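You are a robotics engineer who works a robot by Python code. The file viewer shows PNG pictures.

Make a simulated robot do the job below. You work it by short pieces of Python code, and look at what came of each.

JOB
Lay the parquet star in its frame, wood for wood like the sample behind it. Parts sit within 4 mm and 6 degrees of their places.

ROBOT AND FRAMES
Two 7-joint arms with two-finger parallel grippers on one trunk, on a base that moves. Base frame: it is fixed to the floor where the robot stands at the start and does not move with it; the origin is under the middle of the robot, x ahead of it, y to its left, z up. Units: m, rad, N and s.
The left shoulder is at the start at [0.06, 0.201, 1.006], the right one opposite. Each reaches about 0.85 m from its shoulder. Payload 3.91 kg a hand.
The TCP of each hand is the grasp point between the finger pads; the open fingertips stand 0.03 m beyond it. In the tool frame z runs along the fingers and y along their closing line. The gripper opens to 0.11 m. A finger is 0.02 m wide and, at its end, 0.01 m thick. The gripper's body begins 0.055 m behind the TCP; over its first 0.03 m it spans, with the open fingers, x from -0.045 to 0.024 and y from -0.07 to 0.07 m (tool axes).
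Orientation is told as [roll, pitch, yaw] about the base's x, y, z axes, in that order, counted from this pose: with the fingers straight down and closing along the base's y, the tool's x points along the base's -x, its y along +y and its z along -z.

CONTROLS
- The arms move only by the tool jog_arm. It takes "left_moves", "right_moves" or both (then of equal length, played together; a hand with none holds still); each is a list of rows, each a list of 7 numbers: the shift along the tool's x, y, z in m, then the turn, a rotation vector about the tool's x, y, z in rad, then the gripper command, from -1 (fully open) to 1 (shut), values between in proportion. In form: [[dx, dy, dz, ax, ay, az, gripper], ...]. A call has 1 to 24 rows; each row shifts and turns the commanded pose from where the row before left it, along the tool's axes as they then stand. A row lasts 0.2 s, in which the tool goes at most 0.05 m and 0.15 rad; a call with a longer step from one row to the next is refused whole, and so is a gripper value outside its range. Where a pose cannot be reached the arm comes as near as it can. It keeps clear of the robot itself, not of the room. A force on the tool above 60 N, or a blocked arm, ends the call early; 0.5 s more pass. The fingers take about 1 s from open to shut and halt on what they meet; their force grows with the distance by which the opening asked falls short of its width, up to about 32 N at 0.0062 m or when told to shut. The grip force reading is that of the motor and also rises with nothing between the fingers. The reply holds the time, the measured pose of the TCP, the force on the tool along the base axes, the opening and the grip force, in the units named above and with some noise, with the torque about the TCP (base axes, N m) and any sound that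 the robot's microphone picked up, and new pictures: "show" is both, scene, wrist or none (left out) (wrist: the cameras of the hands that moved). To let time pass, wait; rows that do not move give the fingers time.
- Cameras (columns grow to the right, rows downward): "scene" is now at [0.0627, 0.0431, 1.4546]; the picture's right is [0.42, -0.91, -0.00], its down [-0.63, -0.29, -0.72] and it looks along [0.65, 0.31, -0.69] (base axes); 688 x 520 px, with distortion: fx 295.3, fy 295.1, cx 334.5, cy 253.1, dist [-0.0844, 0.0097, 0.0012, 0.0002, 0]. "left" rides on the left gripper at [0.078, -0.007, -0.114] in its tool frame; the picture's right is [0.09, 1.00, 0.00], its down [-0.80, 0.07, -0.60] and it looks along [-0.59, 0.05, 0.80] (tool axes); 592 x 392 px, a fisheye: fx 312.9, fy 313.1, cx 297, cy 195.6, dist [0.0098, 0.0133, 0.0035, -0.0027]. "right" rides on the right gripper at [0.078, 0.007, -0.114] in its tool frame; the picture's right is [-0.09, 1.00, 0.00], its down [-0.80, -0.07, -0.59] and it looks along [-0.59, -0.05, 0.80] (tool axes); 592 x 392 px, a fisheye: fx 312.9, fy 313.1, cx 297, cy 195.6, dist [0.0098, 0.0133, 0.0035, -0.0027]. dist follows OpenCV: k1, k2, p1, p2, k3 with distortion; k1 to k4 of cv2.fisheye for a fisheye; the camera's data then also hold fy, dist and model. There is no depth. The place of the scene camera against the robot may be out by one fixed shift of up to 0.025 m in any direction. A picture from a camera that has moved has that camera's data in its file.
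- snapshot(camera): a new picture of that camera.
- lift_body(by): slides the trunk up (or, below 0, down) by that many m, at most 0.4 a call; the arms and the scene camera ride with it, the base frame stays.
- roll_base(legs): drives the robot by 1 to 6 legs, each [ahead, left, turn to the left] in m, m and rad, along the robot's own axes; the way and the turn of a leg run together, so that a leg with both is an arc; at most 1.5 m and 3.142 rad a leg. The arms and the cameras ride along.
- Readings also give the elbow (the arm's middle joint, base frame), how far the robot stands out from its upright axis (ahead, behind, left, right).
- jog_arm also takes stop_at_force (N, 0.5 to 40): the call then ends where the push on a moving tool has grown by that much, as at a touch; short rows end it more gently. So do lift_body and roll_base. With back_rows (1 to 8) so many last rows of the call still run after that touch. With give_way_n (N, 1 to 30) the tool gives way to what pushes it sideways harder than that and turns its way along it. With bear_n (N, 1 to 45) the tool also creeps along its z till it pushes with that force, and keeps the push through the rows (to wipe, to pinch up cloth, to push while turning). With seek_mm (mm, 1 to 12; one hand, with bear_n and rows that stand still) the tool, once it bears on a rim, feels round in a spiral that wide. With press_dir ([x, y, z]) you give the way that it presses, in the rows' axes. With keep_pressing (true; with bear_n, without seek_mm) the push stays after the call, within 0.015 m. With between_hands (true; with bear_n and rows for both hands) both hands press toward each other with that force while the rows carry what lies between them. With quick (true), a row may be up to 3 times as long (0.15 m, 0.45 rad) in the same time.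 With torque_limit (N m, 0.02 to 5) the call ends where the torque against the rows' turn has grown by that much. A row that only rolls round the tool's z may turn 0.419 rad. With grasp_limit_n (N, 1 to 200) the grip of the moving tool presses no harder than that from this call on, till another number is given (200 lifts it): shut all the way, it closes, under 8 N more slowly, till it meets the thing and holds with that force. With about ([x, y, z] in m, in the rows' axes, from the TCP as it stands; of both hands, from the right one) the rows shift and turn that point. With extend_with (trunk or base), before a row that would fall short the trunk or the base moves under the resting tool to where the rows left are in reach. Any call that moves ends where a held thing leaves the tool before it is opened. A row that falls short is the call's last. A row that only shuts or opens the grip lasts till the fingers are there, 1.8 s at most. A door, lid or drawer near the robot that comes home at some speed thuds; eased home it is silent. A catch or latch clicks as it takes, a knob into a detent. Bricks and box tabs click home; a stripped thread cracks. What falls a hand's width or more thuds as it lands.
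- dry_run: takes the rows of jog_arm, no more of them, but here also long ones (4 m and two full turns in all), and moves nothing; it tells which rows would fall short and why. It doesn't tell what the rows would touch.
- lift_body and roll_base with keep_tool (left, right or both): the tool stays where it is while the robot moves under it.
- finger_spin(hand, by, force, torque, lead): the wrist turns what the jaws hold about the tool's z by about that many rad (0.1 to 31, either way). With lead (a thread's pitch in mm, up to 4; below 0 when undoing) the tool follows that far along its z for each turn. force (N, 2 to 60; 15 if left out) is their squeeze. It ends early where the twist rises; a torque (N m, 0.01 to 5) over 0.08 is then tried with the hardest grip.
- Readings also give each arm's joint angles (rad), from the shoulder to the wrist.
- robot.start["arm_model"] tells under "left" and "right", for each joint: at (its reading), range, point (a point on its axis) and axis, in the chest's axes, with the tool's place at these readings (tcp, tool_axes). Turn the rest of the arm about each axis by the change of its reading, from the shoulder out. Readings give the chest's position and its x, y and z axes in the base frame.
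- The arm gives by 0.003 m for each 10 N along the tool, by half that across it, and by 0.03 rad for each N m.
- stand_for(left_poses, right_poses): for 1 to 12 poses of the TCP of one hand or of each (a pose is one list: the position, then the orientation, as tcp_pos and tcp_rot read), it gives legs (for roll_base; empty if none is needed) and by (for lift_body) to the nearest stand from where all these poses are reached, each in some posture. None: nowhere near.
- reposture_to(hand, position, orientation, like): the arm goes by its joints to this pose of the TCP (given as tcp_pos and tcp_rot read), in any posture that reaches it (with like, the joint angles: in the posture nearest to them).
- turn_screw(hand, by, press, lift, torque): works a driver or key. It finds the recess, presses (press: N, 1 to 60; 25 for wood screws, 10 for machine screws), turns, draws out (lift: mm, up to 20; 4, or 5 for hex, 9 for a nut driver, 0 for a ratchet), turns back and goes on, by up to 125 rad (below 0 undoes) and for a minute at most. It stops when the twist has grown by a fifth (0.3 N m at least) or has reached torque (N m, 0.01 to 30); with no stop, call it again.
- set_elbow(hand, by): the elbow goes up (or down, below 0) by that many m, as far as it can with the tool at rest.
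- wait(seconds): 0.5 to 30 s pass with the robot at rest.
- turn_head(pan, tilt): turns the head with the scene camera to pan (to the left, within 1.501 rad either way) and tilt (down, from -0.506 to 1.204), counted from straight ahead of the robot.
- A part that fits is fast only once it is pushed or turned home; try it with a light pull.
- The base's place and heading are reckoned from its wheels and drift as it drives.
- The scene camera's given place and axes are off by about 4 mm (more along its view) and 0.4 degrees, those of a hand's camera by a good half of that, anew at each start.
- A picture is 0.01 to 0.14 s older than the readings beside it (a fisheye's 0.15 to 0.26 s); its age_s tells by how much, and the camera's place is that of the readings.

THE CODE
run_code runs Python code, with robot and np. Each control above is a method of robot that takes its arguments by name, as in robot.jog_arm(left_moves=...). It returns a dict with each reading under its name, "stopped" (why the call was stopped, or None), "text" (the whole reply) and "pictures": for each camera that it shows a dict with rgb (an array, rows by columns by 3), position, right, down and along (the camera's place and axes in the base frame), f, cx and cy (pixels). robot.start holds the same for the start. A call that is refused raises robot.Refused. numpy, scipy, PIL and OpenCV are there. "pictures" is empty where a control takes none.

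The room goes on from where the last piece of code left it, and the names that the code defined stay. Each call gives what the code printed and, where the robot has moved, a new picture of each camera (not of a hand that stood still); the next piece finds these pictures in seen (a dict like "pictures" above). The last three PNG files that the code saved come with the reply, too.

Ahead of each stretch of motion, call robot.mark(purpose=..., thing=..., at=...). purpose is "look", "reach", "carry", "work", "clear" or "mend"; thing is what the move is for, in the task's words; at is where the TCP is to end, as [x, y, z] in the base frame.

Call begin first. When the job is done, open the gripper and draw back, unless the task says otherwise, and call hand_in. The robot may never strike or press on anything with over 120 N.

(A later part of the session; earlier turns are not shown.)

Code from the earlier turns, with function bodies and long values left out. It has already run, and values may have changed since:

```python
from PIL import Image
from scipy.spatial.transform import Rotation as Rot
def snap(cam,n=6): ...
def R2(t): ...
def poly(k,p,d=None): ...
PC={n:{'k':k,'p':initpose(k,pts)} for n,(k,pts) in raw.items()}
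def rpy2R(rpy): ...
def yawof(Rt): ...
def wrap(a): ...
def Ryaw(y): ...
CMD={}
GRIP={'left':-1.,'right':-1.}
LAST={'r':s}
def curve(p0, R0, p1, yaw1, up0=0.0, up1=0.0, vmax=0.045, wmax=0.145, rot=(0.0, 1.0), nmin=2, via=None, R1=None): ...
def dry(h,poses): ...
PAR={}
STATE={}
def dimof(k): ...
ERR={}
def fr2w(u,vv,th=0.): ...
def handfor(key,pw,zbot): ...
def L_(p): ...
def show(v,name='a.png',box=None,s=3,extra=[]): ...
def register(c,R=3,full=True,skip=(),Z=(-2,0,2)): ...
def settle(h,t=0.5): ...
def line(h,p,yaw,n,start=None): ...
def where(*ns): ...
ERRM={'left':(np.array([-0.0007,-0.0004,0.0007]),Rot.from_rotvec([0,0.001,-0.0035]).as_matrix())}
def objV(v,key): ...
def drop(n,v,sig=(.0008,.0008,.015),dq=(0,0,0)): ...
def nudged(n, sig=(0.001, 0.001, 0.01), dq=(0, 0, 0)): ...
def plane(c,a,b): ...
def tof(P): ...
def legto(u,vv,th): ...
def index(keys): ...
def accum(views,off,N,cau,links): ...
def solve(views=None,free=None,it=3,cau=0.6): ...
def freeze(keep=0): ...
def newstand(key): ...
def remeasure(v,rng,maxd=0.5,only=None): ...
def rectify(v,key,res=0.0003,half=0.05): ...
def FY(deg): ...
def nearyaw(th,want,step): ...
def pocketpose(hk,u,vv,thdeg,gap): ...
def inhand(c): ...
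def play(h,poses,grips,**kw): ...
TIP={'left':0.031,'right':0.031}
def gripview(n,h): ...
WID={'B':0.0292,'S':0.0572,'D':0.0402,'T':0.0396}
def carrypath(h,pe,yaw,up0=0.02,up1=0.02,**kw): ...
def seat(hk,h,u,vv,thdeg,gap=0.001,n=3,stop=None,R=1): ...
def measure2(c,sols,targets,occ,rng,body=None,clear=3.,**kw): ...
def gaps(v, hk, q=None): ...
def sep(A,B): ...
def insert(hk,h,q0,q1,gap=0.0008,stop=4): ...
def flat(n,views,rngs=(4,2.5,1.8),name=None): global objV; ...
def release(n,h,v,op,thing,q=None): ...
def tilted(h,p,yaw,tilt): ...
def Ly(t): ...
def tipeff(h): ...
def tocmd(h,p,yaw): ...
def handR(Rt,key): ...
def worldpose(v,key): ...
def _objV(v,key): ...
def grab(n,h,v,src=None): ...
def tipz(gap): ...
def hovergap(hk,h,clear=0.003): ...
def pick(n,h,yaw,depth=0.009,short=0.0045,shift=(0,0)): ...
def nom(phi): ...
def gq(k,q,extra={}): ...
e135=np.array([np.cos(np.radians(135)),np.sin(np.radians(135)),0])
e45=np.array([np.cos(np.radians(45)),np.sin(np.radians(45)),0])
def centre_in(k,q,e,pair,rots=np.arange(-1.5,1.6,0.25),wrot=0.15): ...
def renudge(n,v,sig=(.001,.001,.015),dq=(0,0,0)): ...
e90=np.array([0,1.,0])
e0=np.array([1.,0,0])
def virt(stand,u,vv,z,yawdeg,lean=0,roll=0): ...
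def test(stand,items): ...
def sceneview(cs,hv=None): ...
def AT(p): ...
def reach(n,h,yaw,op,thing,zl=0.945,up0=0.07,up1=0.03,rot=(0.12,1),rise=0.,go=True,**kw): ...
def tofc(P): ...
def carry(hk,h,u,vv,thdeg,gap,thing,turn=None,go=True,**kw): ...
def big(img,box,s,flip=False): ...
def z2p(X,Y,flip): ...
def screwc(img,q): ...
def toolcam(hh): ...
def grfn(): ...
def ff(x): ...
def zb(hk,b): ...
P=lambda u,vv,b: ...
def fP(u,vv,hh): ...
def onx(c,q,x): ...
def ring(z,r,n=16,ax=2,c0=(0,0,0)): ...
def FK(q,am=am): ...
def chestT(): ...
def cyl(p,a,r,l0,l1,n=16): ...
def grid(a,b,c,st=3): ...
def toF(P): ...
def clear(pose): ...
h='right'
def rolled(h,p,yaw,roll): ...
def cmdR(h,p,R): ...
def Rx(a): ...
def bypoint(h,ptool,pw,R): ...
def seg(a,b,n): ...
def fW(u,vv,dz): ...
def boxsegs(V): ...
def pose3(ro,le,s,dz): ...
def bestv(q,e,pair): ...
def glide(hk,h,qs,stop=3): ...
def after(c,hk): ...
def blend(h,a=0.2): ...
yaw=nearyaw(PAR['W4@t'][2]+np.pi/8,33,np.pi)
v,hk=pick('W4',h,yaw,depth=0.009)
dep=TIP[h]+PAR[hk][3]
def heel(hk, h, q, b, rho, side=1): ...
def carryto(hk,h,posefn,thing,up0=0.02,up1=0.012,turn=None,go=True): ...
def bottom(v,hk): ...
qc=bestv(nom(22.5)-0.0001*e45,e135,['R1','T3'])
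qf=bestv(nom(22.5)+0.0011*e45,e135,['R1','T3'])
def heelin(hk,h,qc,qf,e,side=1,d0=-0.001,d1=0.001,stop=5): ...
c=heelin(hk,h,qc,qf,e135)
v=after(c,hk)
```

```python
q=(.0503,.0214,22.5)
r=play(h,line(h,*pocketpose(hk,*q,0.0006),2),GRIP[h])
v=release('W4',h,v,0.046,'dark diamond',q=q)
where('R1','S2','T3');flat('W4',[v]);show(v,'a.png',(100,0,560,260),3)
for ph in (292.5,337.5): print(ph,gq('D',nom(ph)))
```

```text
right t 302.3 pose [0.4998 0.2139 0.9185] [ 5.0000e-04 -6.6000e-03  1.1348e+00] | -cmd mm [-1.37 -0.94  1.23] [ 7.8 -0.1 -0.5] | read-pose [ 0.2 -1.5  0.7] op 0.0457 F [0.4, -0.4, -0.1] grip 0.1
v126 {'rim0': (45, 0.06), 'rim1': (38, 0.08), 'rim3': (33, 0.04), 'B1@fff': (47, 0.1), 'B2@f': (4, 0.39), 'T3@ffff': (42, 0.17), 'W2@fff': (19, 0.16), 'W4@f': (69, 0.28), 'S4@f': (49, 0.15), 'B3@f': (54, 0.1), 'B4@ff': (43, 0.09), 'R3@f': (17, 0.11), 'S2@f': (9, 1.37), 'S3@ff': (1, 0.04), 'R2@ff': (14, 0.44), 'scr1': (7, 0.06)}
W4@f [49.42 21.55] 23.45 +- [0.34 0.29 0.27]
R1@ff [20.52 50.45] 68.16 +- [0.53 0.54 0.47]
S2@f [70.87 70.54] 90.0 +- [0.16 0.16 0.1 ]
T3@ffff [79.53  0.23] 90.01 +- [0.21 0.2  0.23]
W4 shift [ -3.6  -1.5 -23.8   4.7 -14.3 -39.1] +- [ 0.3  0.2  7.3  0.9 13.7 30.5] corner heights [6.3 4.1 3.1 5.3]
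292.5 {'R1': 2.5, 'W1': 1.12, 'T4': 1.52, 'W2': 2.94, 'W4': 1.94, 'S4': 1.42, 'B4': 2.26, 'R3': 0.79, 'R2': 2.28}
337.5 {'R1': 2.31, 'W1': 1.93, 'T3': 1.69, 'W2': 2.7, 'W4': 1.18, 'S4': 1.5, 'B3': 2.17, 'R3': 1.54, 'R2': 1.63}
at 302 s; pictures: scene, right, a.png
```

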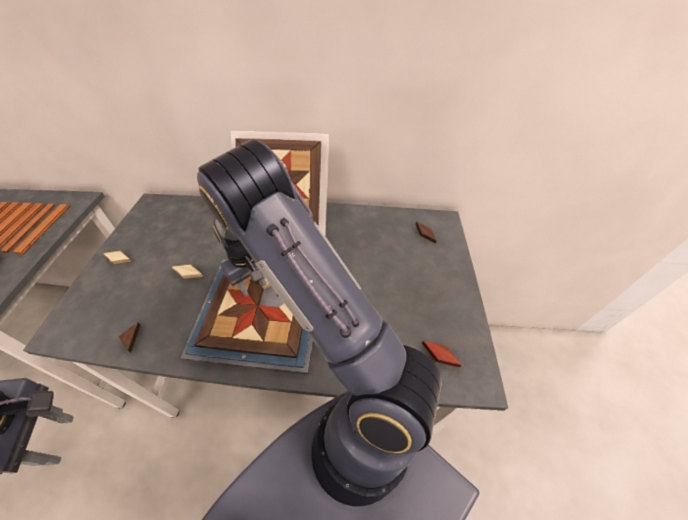

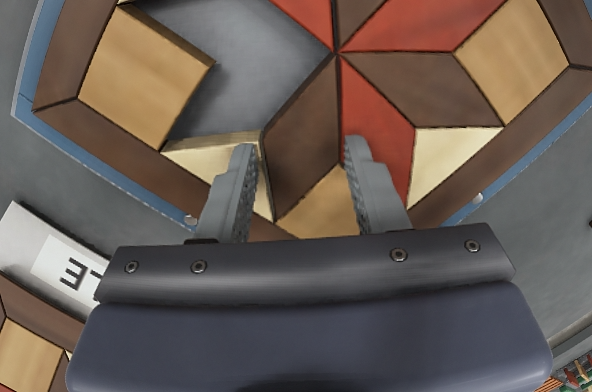

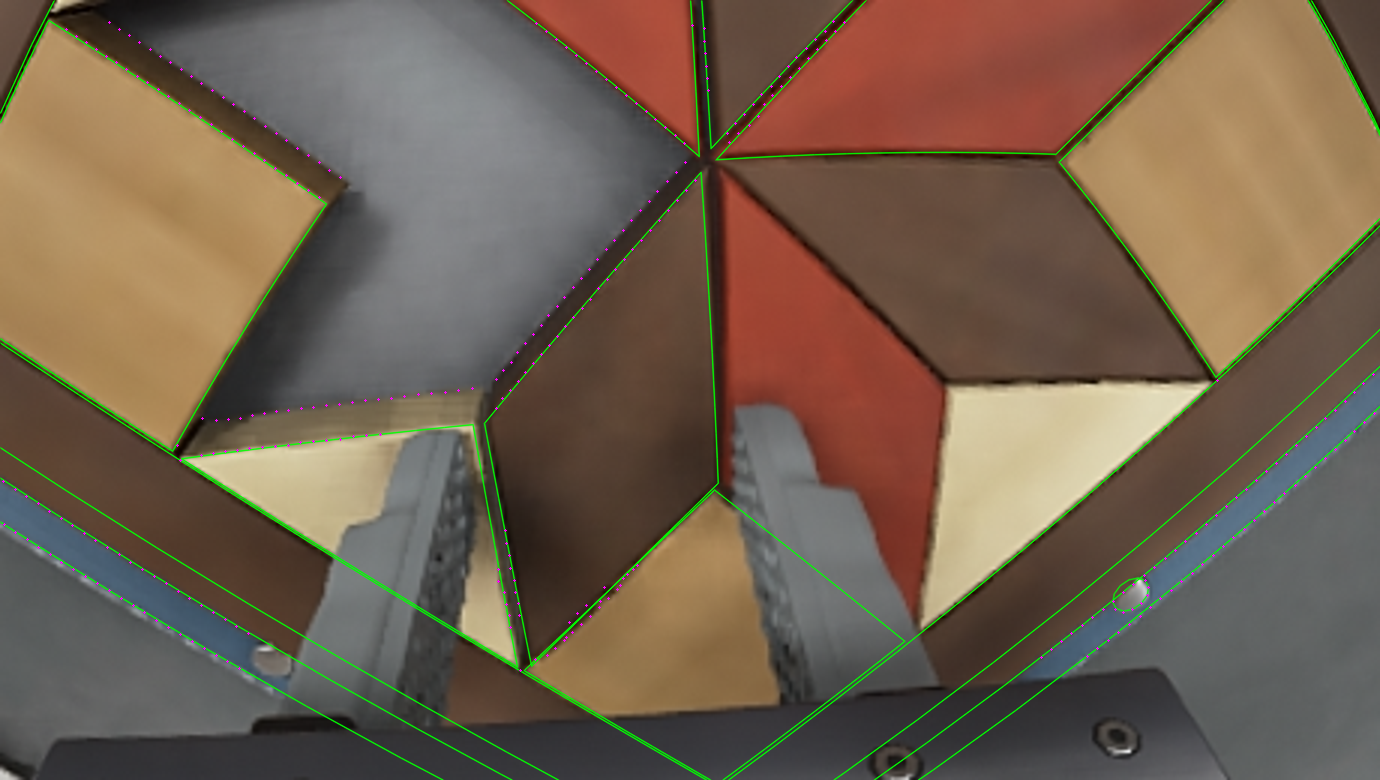

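```python
c=snap('right',8);g=np.clip((c['rgb']/255.)**0.7*255,0,255)
Image.fromarray(big(g,(220,30,420,240),6)).save('a.png')
```

```text
at 302 s; pictures: a.png
```

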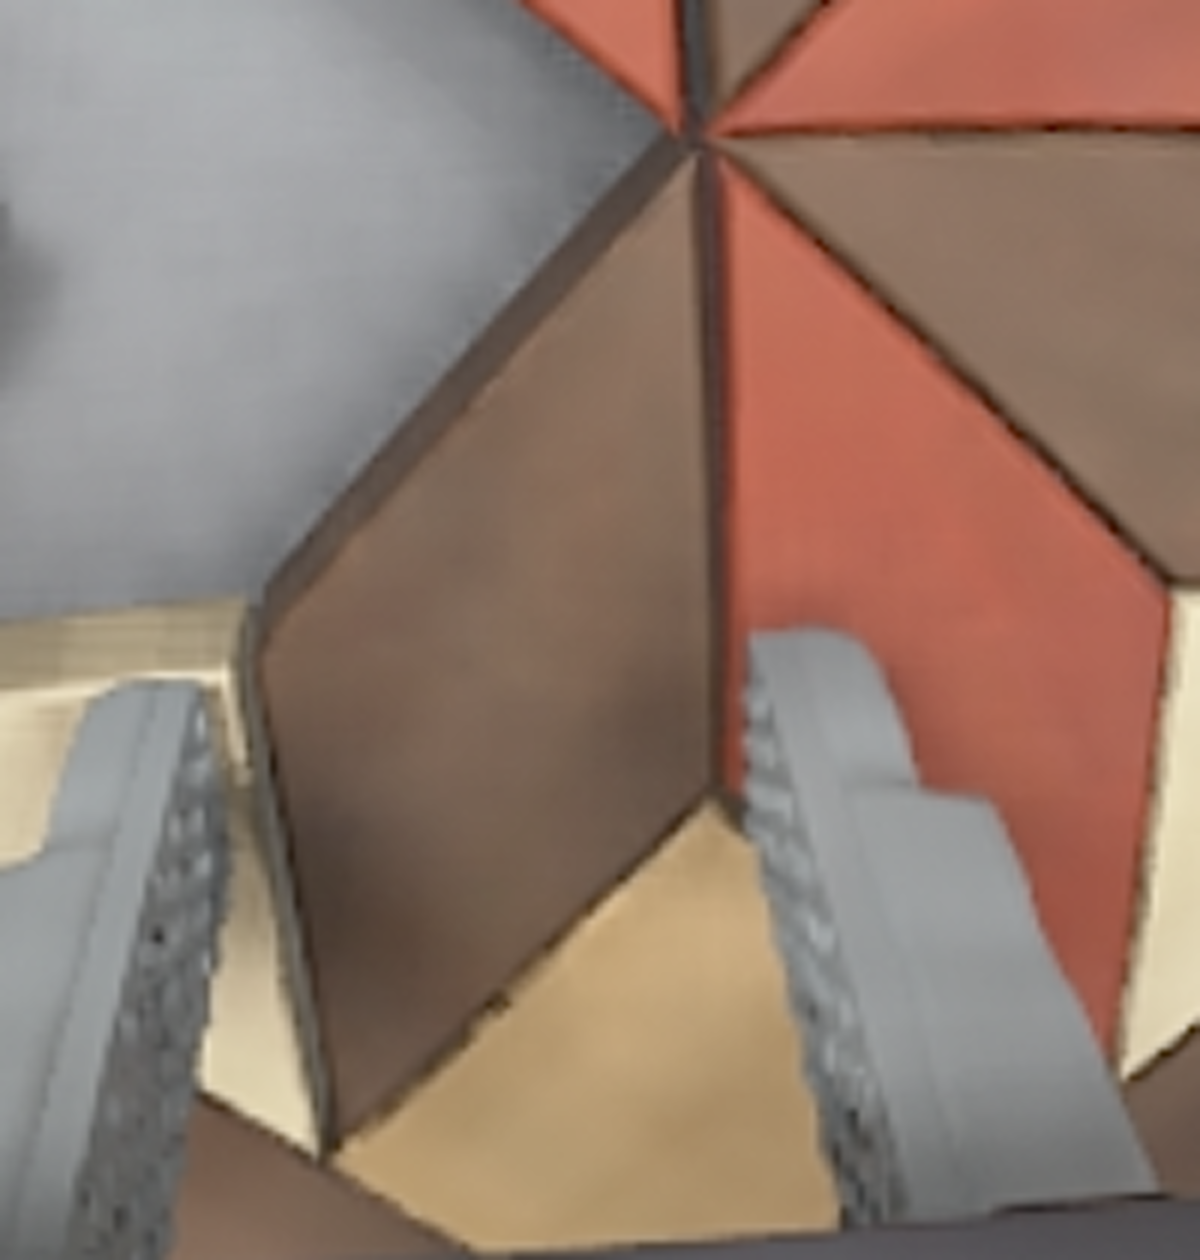

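```python
freeze(2)
yaw=nearyaw(PAR['W3@t'][2]-np.pi/8,11,np.pi);print(np.degrees(wrap(yaw-PAR['frame'][2])))
path=reach('W3',h,yaw,0.056,'dark diamond',up0=0.045,up1=0.015,go=False);C=np.array([clear(q) for q in path]);print(C.min(0));assert C.min()>30
print(dry(h,path+[tocmd(h,[*PAR['W3@t'][:2],0.897],yaw)])['text'])
v=reach('W3',h,yaw,0.056,'dark diamond',up0=0.045,up1=0.015)
where('W3');show(v,'a.png',(100,0,560,260),3)
```

```text
11.094293540535396
15 every row is in reach
[[  56.   76.   98.  120.  141.  163.  185.  207.  228.  250.  272.  293.
   315.  337.  345.]
 [  17.  -19.  -56.  -94. -132. -170. -207. -245. -283. -321. -359. -396.
  -434. -472. -487.]
 [  76.   89.   93.   95.   96.   97.   97.   97.   97.   97.   96.   95.
    94.   91.   82.]]
[ 99. 129. 164.  71.]
every row is in reach
15 every row is in reach
right t 306.3 pose [ 0.9527 -0.1625  0.9425] [-0.0015  0.0017  0.5503] | -cmd mm [-0.17 -0.88 -0.59] [-0.1 -0.   2.2] | read-pose [-1.3 -1.2  0.6] op 0.0558 F [-0.4, -0.4, -0.1] grip 0.1
[1.026, 1.079, -0.585, 0.396, 0.401, 1.393, -0.543]
v127 coarse [ 1.  2. -2.] corr [-1.  -0.4  0.3  0.2 -0.5 -1.2] true-cmd [-1.13 -1.24 -0.26] [ 0.1 -0.5  1. ]
v127 {'W3@t': (94, 0.15)}
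W3@t [ 344.52 -486.79] 33.64 +- [0.3  0.32 0.1 ]
at 306 s; pictures: scene, right, a.png
```

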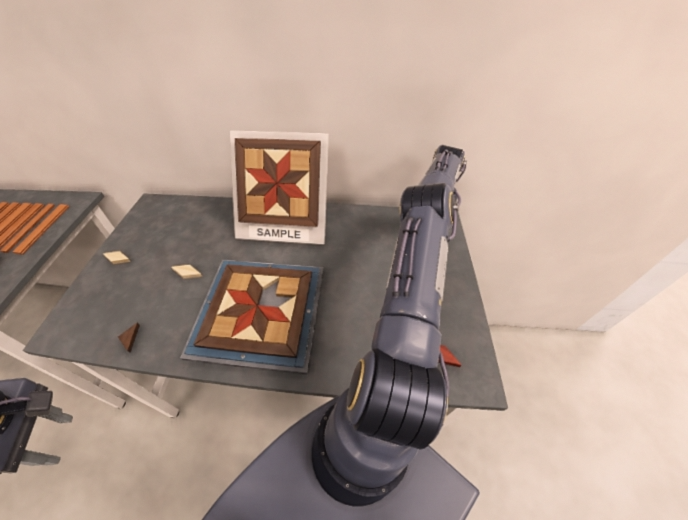

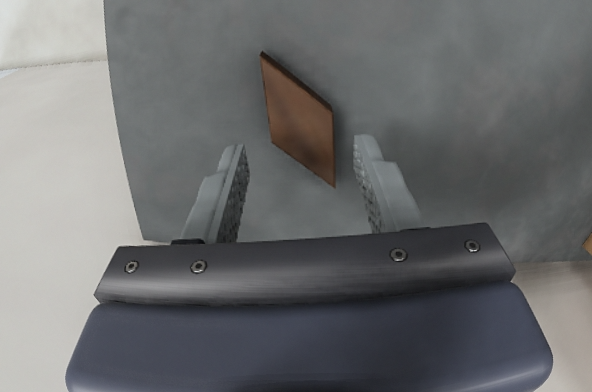

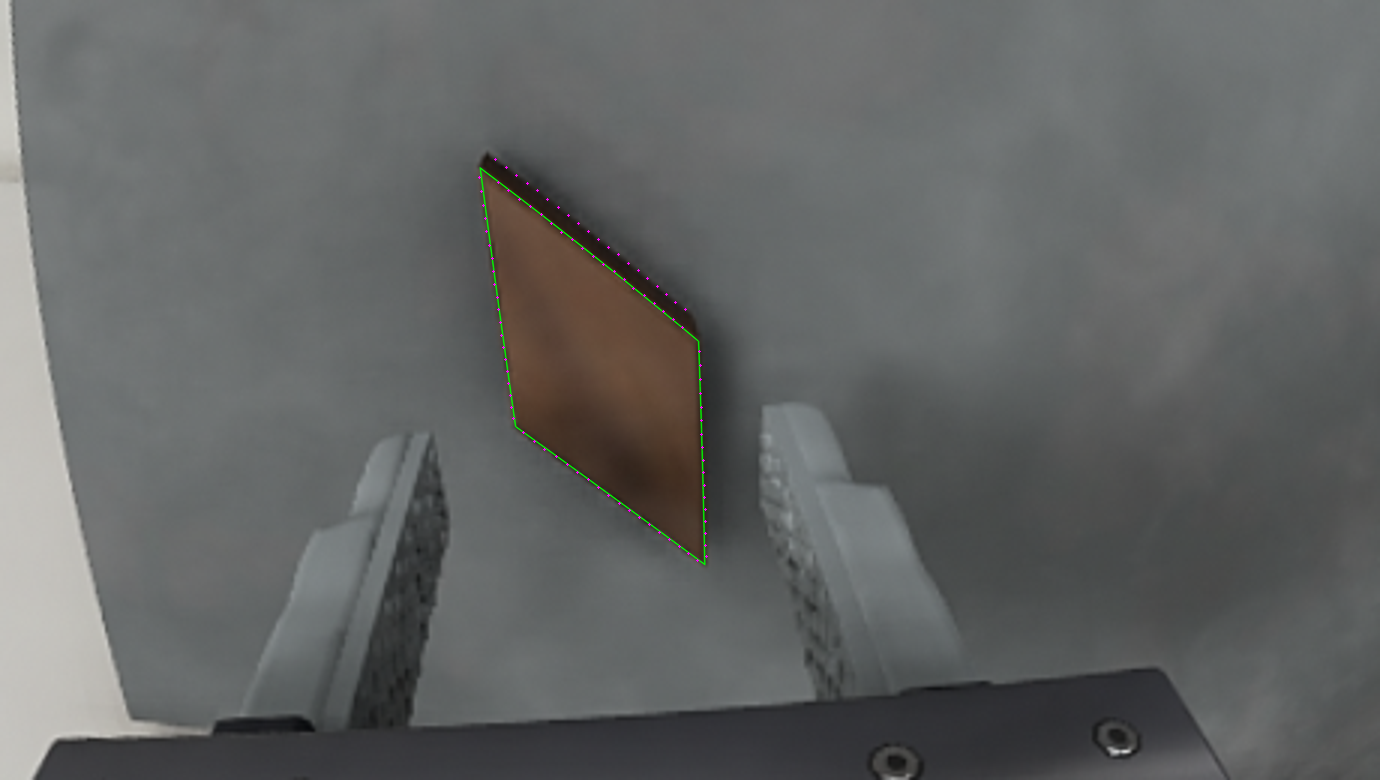

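```python
blend(h,0.1)
yaw=nearyaw(PAR['W3@t'][2]-np.pi/8,11,np.pi)
v,hk=pick('W3',h,yaw,depth=0.009)
show(v,'b.png',(150,40,442,240),3)
dep=TIP[h]+PAR[hk][3];assert 0.0078<dep<0.011 and LAST['r'][h+'_gripper_force']>14
ERRM['right']=(np.array([-.0015,-.0004,.0021]),Rot.from_rotvec([.0025,.001,0]).as_matrix())
n0=nom(292.5);n0[2]=112.5;eL=-e0
qc=bestv(n0-0.0002*e90,eL,['R3','S4']);print(qc,gq('D',qc),gq('D',qc-0.001*eL),gq('D',qc+0.001*eL))
v=carryto(hk,h,lambda:heel(hk,h,qc-0.001*eL,0.0035,7),'dark diamond')
where('R3','S4','T4','W4');show(v,'a.png',(100,0,560,260),3)
```

```text
right t 308.2 pose [ 0.9511 -0.1616  0.8987] [ 0.0083 -0.0055  0.5467] | -cmd mm [-1.8  -0.97  0.55] [10.6 -1.  -1.3] | read-pose [-0.3 -0.  -1.5] op 0.0398 F [-0.3, 0.6, -0.1] grip 18.8
true-cmd [-1.93 -0.92 -1.28] [ 9.4 -1.   0.7]
v128 {'W3@h': (84, 0.12)}
W3@h x,y mm [ 0.31 -0.08] deg 22.45 depth 10.34 tilt [-7.2  4.4]
[ 2.08060917e-02 -4.97060847e-02  1.12500000e+02] {'R1': 2.42, 'W1': 1.42, 'T4': 1.59, 'W2': 3.24, 'W4': 2.07, 'S4': 1.12, 'B4': 2.05, 'R3': 1.08, 'R2': 2.47} {'R1': 2.72, 'W1': 2.42, 'T4': 2.29, 'W2': 4.24, 'W4': 1.96, 'S4': 0.12, 'B4': 2.05, 'R3': 2.08, 'R2': 3.44} {'R1': 3.13, 'W1': 1.67, 'T4': 0.88, 'W2': 2.24, 'W4': 2.77, 'S4': 2.12, 'B4': 2.05, 'R3': 0.08, 'R2': 2.46}
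23 every row is in reach [115. 164. 195.  71.]
right t 313.7 pose [0.4944 0.1341 0.9305] [-0.1235 -0.0044  1.9261] | -cmd mm [-0.36 -0.6   2.82] [7.1 1.2 0.1] | read-pose [-1.2 -0.5 -0.5] op 0.0398 F [0.3, -0.2, 0.0] grip 18.8
[0.09, -0.05, 0.01] [-0.333, 0.742, -0.571, 1.916, -0.136, 0.443, -0.658]
v129 coarse [0. 0. 0.] corr [-1.7 -0.4 -1.1 -0.1  0.7  1.8] true-cmd [-2.1  -1.    1.74] [7.  2.  1.9]
v129 {'rim0': (49, 0.15), 'rim2': (47, 0.06), 'rim3': (4, 0.1), 'B2@f': (60, 0.05), 'T3@ffff': (8, 0.12), 'T4@fff': (39, 0.1), 'W3@h': (80, 0.23), 'W4@f': (15, 0.09), 'S4@f': (12, 0.06), 'B3@f': (56, 0.09), 'B4@ff': (18, 0.08), 'R3@f': (15, 0.36), 'scr0': (9, 0.21), 'scr2': (8, 0.1)}
underside: centre [ 20.98 -49.95] deg 112.43 corner heights over tops [3.  3.  8.2 8.2] {'R1': 2.44, 'W1': 1.67, 'T4': 1.52, 'W2': 3.48, 'W4': 2.17, 'S4': 1.13, 'B4': 1.84, 'R3': 1.37, 'R2': 2.74}
R3@f [-20.59 -49.67] 67.28 +- [0.17 0.25 0.16]
S4@f [ 70.62 -70.68] 0.1 +- [0.16 0.16 0.08]
T4@fff [ -0.   -79.72] 0.17 +- [0.21 0.18 0.2 ]
W4@f [49.66 21.65] 23.7 +- [0.34 0.27 0.25]
at 314 s; pictures: scene, right, b.png, a.png
```

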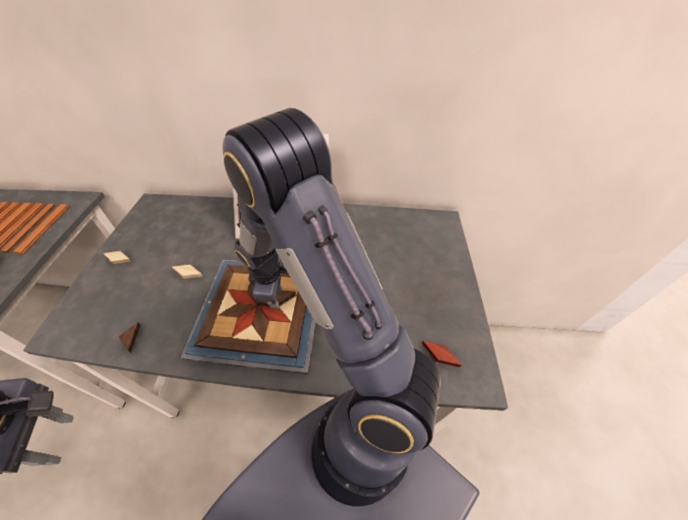

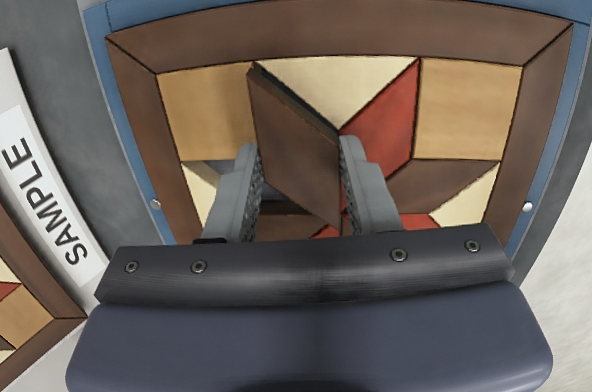

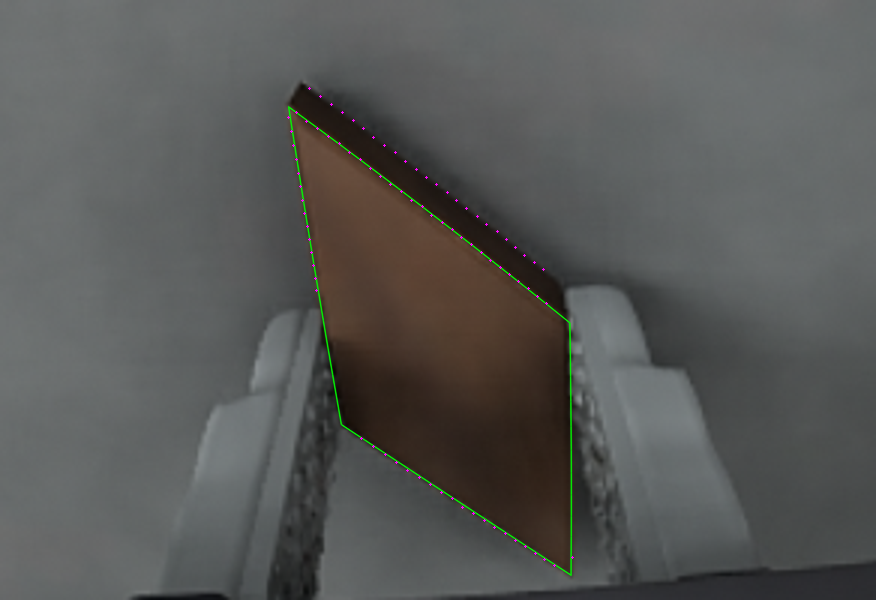

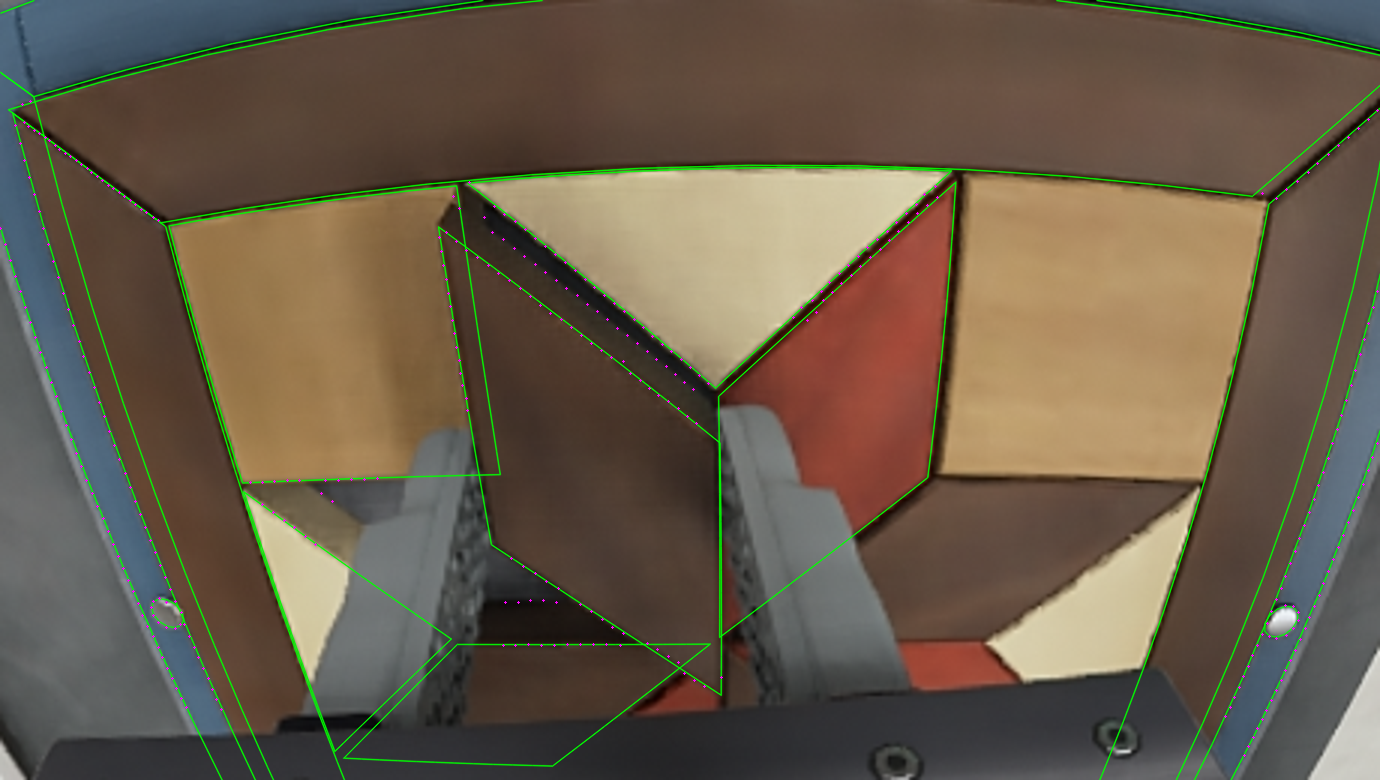

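```python
qc=bestv(n0-0.0003*e90,eL,['R3','S4']);qf=np.array([.0205,-.0507,112.5]);print(gq('D',qc-0.001*eL),gq('D',qc+0.001*eL),gq('D',qf))
c=heelin(hk,h,qc,qf,eL,d0=-0.0009,d1=0.0009)
nudged('R3',(.0007,.0005,.008));nudged('T4',(.0003,.0003,.005))
v=after(c,hk);bottom(v,hk);where('R3','T4','S4');show(v,'a.png',(100,0,560,260),3)
```

```text
{'R1': 2.78, 'W1': 2.42, 'T4': 2.24, 'W2': 4.23, 'W4': 2.01, 'S4': 0.12, 'B4': 1.95, 'R3': 2.12, 'R2': 3.45} {'R1': 3.21, 'W1': 1.74, 'T4': 0.83, 'W2': 2.23, 'W4': 2.78, 'S4': 2.12, 'B4': 1.95, 'R3': 0.12, 'R2': 2.55} {'R1': 3.35, 'W1': 1.89, 'T4': 0.69, 'W2': 3.2, 'W4': 2.92, 'S4': 1.43, 'B4': 1.06, 'R3': 0.81, 'R2': 3.45}
right t 316.1 pose [0.4975 0.1351 0.919 ] [4.3000e-03 1.0000e-04 1.9277e+00] | -cmd mm [-1.18 -0.34  0.73] [5.5 5.9 4. ] | read-pose [-0.9 -1.5  1. ] op 0.0398 F [-0.3, 1.3, 0.5] grip 18.2
F u,v,z [-0.15  0.11] -0.46 [0.03, 0.02, 0.03]
v130 coarse [ 0.  1. -1.] corr [-0.6 -0.4  0.6  0.6 -1.3  0.5] true-cmd [-1.75 -0.77  1.31] [6.1 4.5 4.6]
v130 {'rim0': (46, 0.16), 'rim2': (52, 0.08), 'rim3': (9, 0.13), 'S1@ffff': (5, 0.03), 'B2@f': (57, 0.08), 'T3@ffff': (9, 0.18), 'T4@ffff': (23, 0.15), 'W3@h': (58, 0.17), 'W4@f': (22, 0.47), 'S4@f': (8, 0.07), 'B3@f': (54, 0.08), 'B4@ff': (18, 0.1), 'R3@ff': (3, 0.14), 'scr0': (9, 0.13), 'scr2': (7, 0.1)}
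held in frame: u,v mm [ 20.88 -50.63] deg 112.64 bottom over floor 10.85 tilt mrad [-4.3  4.4]
tips over tops 0.36 {'R1': 3.16, 'W1': 1.7, 'T4': 1.18, 'W2': 3.38, 'W4': 2.88, 'S4': 1.03, 'B4': 1.19, 'R3': 0.99, 'R2': 3.44}
underside: centre [ 20.95 -50.7 ] deg 112.64 corner heights over tops [-4.8 -4.5 -4.2 -4.4] {'R1': 3.16, 'W1': 1.7, 'T4': 1.18, 'W2': 3.47, 'W4': 2.95, 'S4': 0.96, 'B4': 1.12, 'R3': 1.05, 'R2': 3.51}
R3@ff [-20.45 -49.66] 67.34 +- [0.42 0.53 0.43]
T4@ffff [-4.000e-02 -7.976e+01] 0.17 +- [0.35 0.24 0.3 ]
S4@f [ 70.62 -70.68] 0.1 +- [0.16 0.16 0.08]
at 316 s; pictures: scene, right, a.png
```

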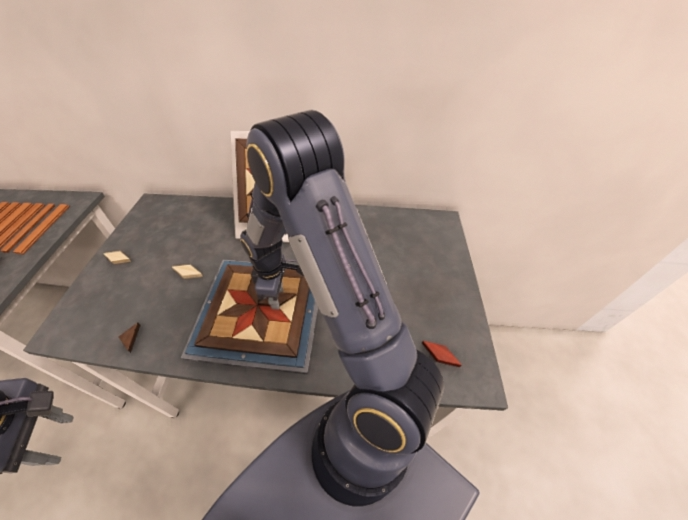

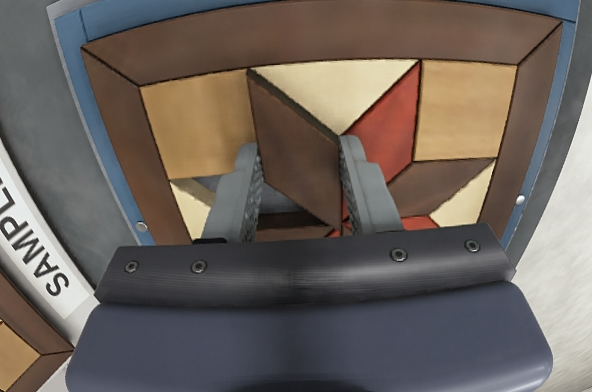

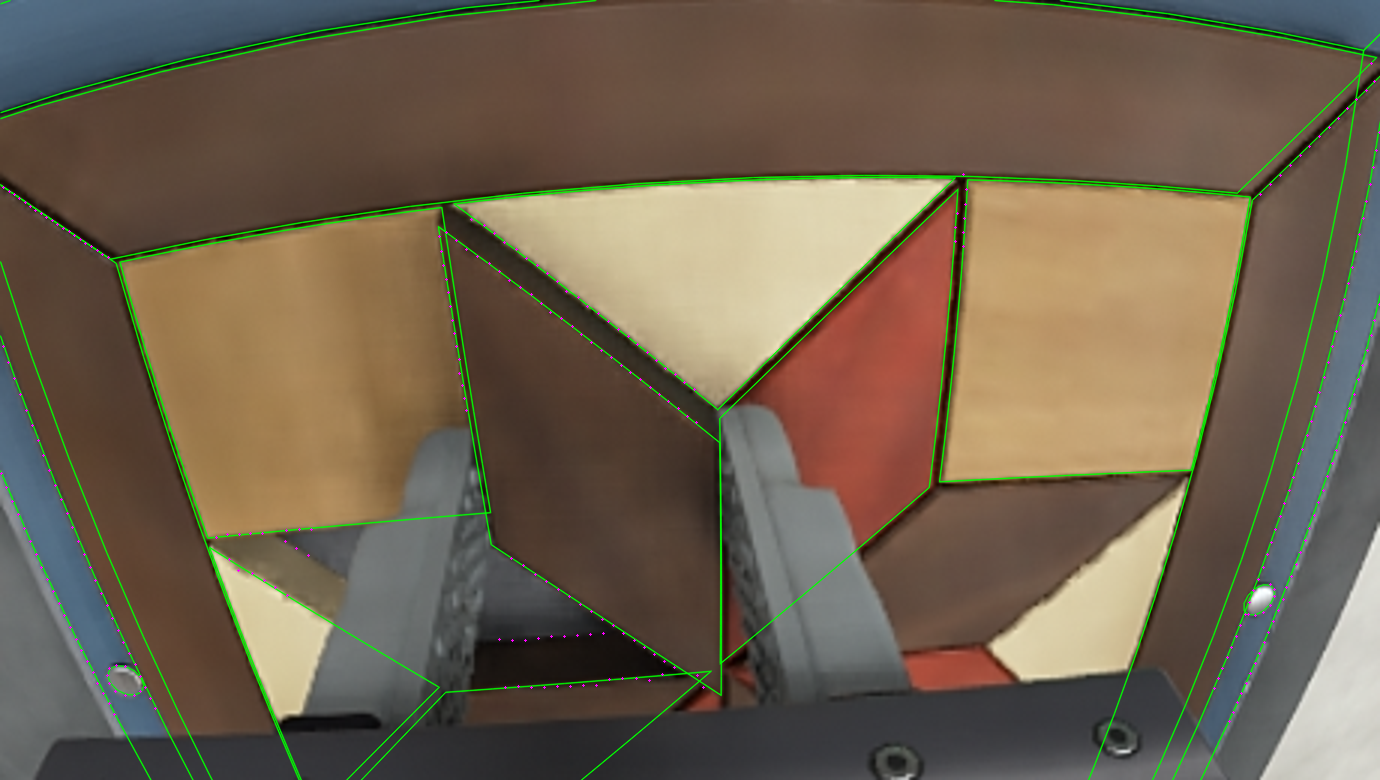

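```python
v=release('W3',h,v,0.046,'dark diamond')
where('R3','S4','T4','W4');show(v,'a.png',(100,0,560,260),3)
print(gq('D',nom(337.5)))
Image.fromarray(big(np.clip((v['rgb']/255.)**0.7*255,0,255),(200,40,400,245),5)).save('b.png')
```

```text
right t 317.1 pose [0.4972 0.1356 0.9193] [4.7000e-03 5.0000e-04 1.9278e+00] | -cmd mm [-1.52  0.1   1.1 ] [5.  6.2 4.1] | read-pose [-1.  -1.6  1.1] op 0.0457 F [0.0, 0.2, 0.4] grip 0.1
v131 {'rim0': (46, 0.16), 'rim2': (52, 0.07), 'rim3': (10, 0.18), 'B2@f': (57, 0.05), 'T3@ffff': (7, 0.21), 'T4@ffff': (24, 0.17), 'W3@f': (42, 0.11), 'W4@f': (29, 0.23), 'S4@f': (7, 0.14), 'B3@f': (54, 0.08), 'B4@ff': (20, 0.09), 'R3@ff': (1, 0.36), 'scr0': (9, 0.15), 'scr2': (8, 0.18)}
W3@f [ 21.77 -49.75] 112.19 +- [1.85 0.77 0.22]
R3@ff [-20.59 -49.47] 67.54 +- [0.29 0.51 0.32]
S4@f [ 70.63 -70.68] 0.1 +- [0.16 0.16 0.08]
T4@ffff [ 2.000e-02 -7.971e+01] 0.15 +- [0.34 0.23 0.26]
W4@f [49.62 21.66] 23.64 +- [0.33 0.26 0.23]
{'R1': 2.3, 'W1': 1.91, 'T3': 1.69, 'W2': 2.69, 'W3': -0.07, 'W4': 1.11, 'S4': 1.48, 'B3': 2.16, 'R3': 1.69, 'R2': 1.62}
at 317 s; pictures: scene, right, a.png, b.png
```

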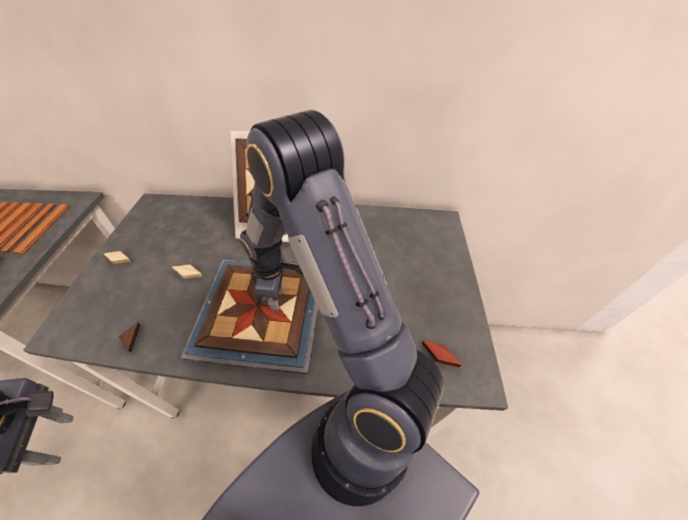

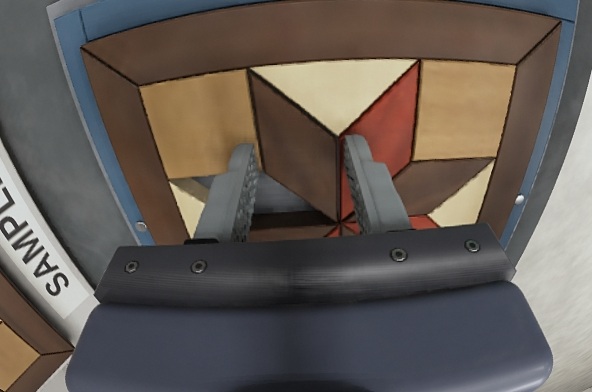

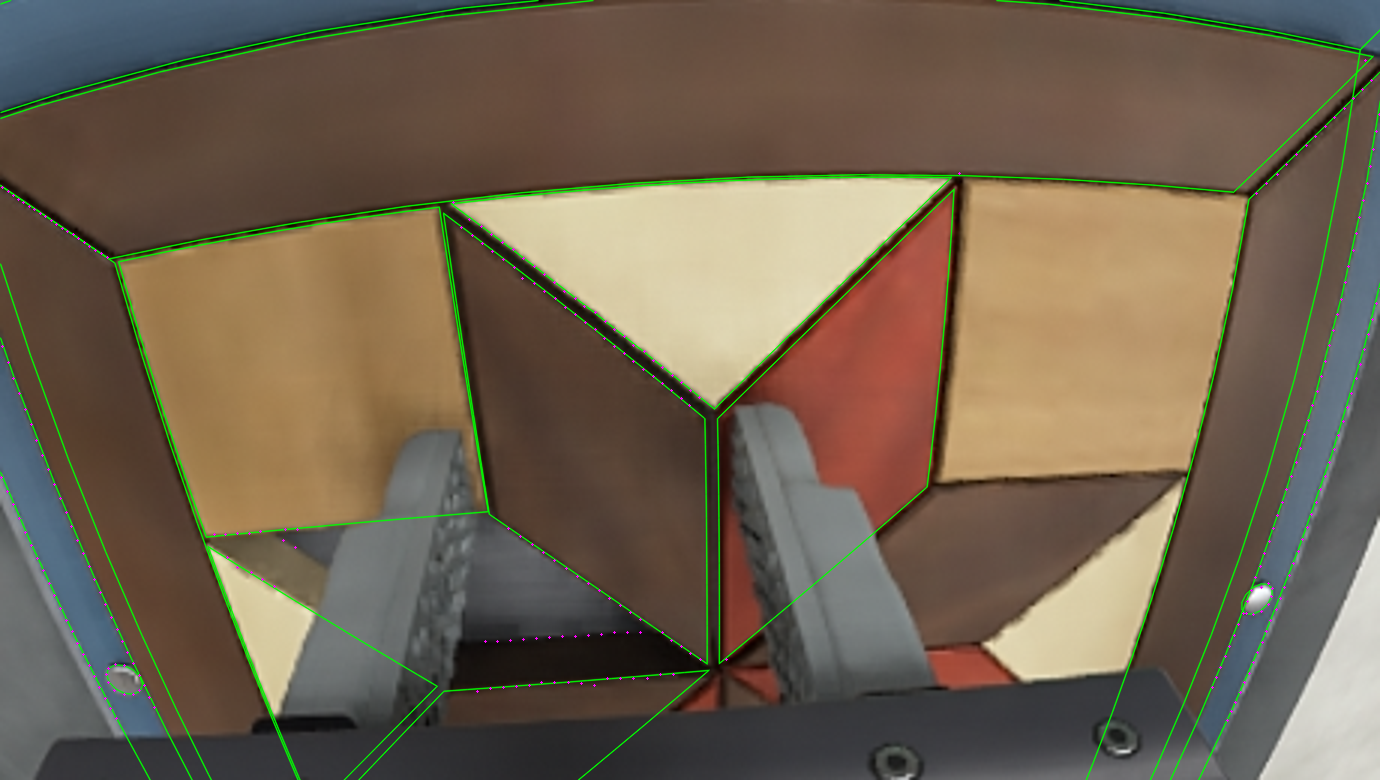

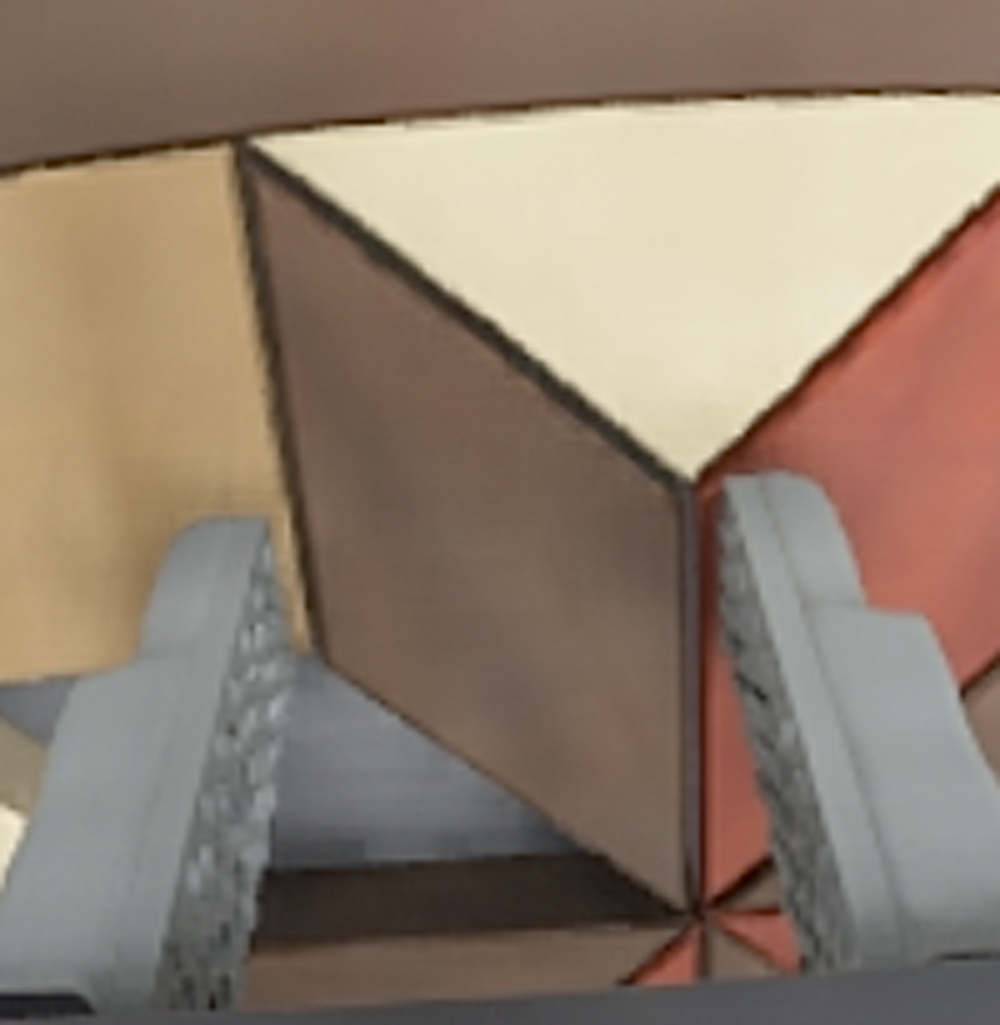

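```python
freeze(2)
yaw=nearyaw(PAR['R4@t'][2]-np.pi/8,35,np.pi);print(np.degrees(wrap(yaw-PAR['frame'][2])))
path=reach('R4',h,yaw,0.056,'red diamond',up0=0.045,up1=0.015,go=False)
print(dry(h,path+[tocmd(h,[*PAR['R4@t'][:2],0.897],yaw)])['text'])
v=reach('R4',h,yaw,0.056,'red diamond',up0=0.045,up1=0.015)
where('R4');show(v,'a.png',(100,0,560,260),3)
```

```text
35.1462914323735
12 every row is in reach
[[  22.   12.    2.   -8.  -18.  -28.  -38.  -48.  -58.  -68.  -78.  -82.]
 [ -56.  -94. -135. -176. -218. -259. -300. -341. -382. -424. -465. -481.]
 [  77.   91.   95.   97.   97.   98.   98.   97.   96.   95.   91.   82.]]
every row is in reach
12 every row is in reach
right t 320.5 pose [ 0.5496 -0.3037  0.9441] [-0.     -0.0016  0.9709] | -cmd mm [0.08 0.71 1.01] [ 3.9 -0.   3.1] | read-pose [-1.2 -2.  -1.2] op 0.0556 F [0.1, -0.8, 1.0] grip 0.0
[0.84, 0.169, -0.826, 2.361, 0.456, 0.344, -1.765]
v132 coarse [0. 0. 2.] corr [-0.7 -1.5 -1.3 -2.4 -0.6 -0.1] true-cmd [-0.6  -0.83 -0.34] [ 1.5 -0.6  2.9]
v132 {'rim3': (22, 0.11), 'S1@ffff': (12, 0.22), 'B4@ff': (15, 0.35), 'R4@t': (94, 0.1)}
R4@t [ -83.81 -480.86] 57.66 +- [0.28 0.26 0.12]
at 320 s; pictures: scene, right, a.png
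```

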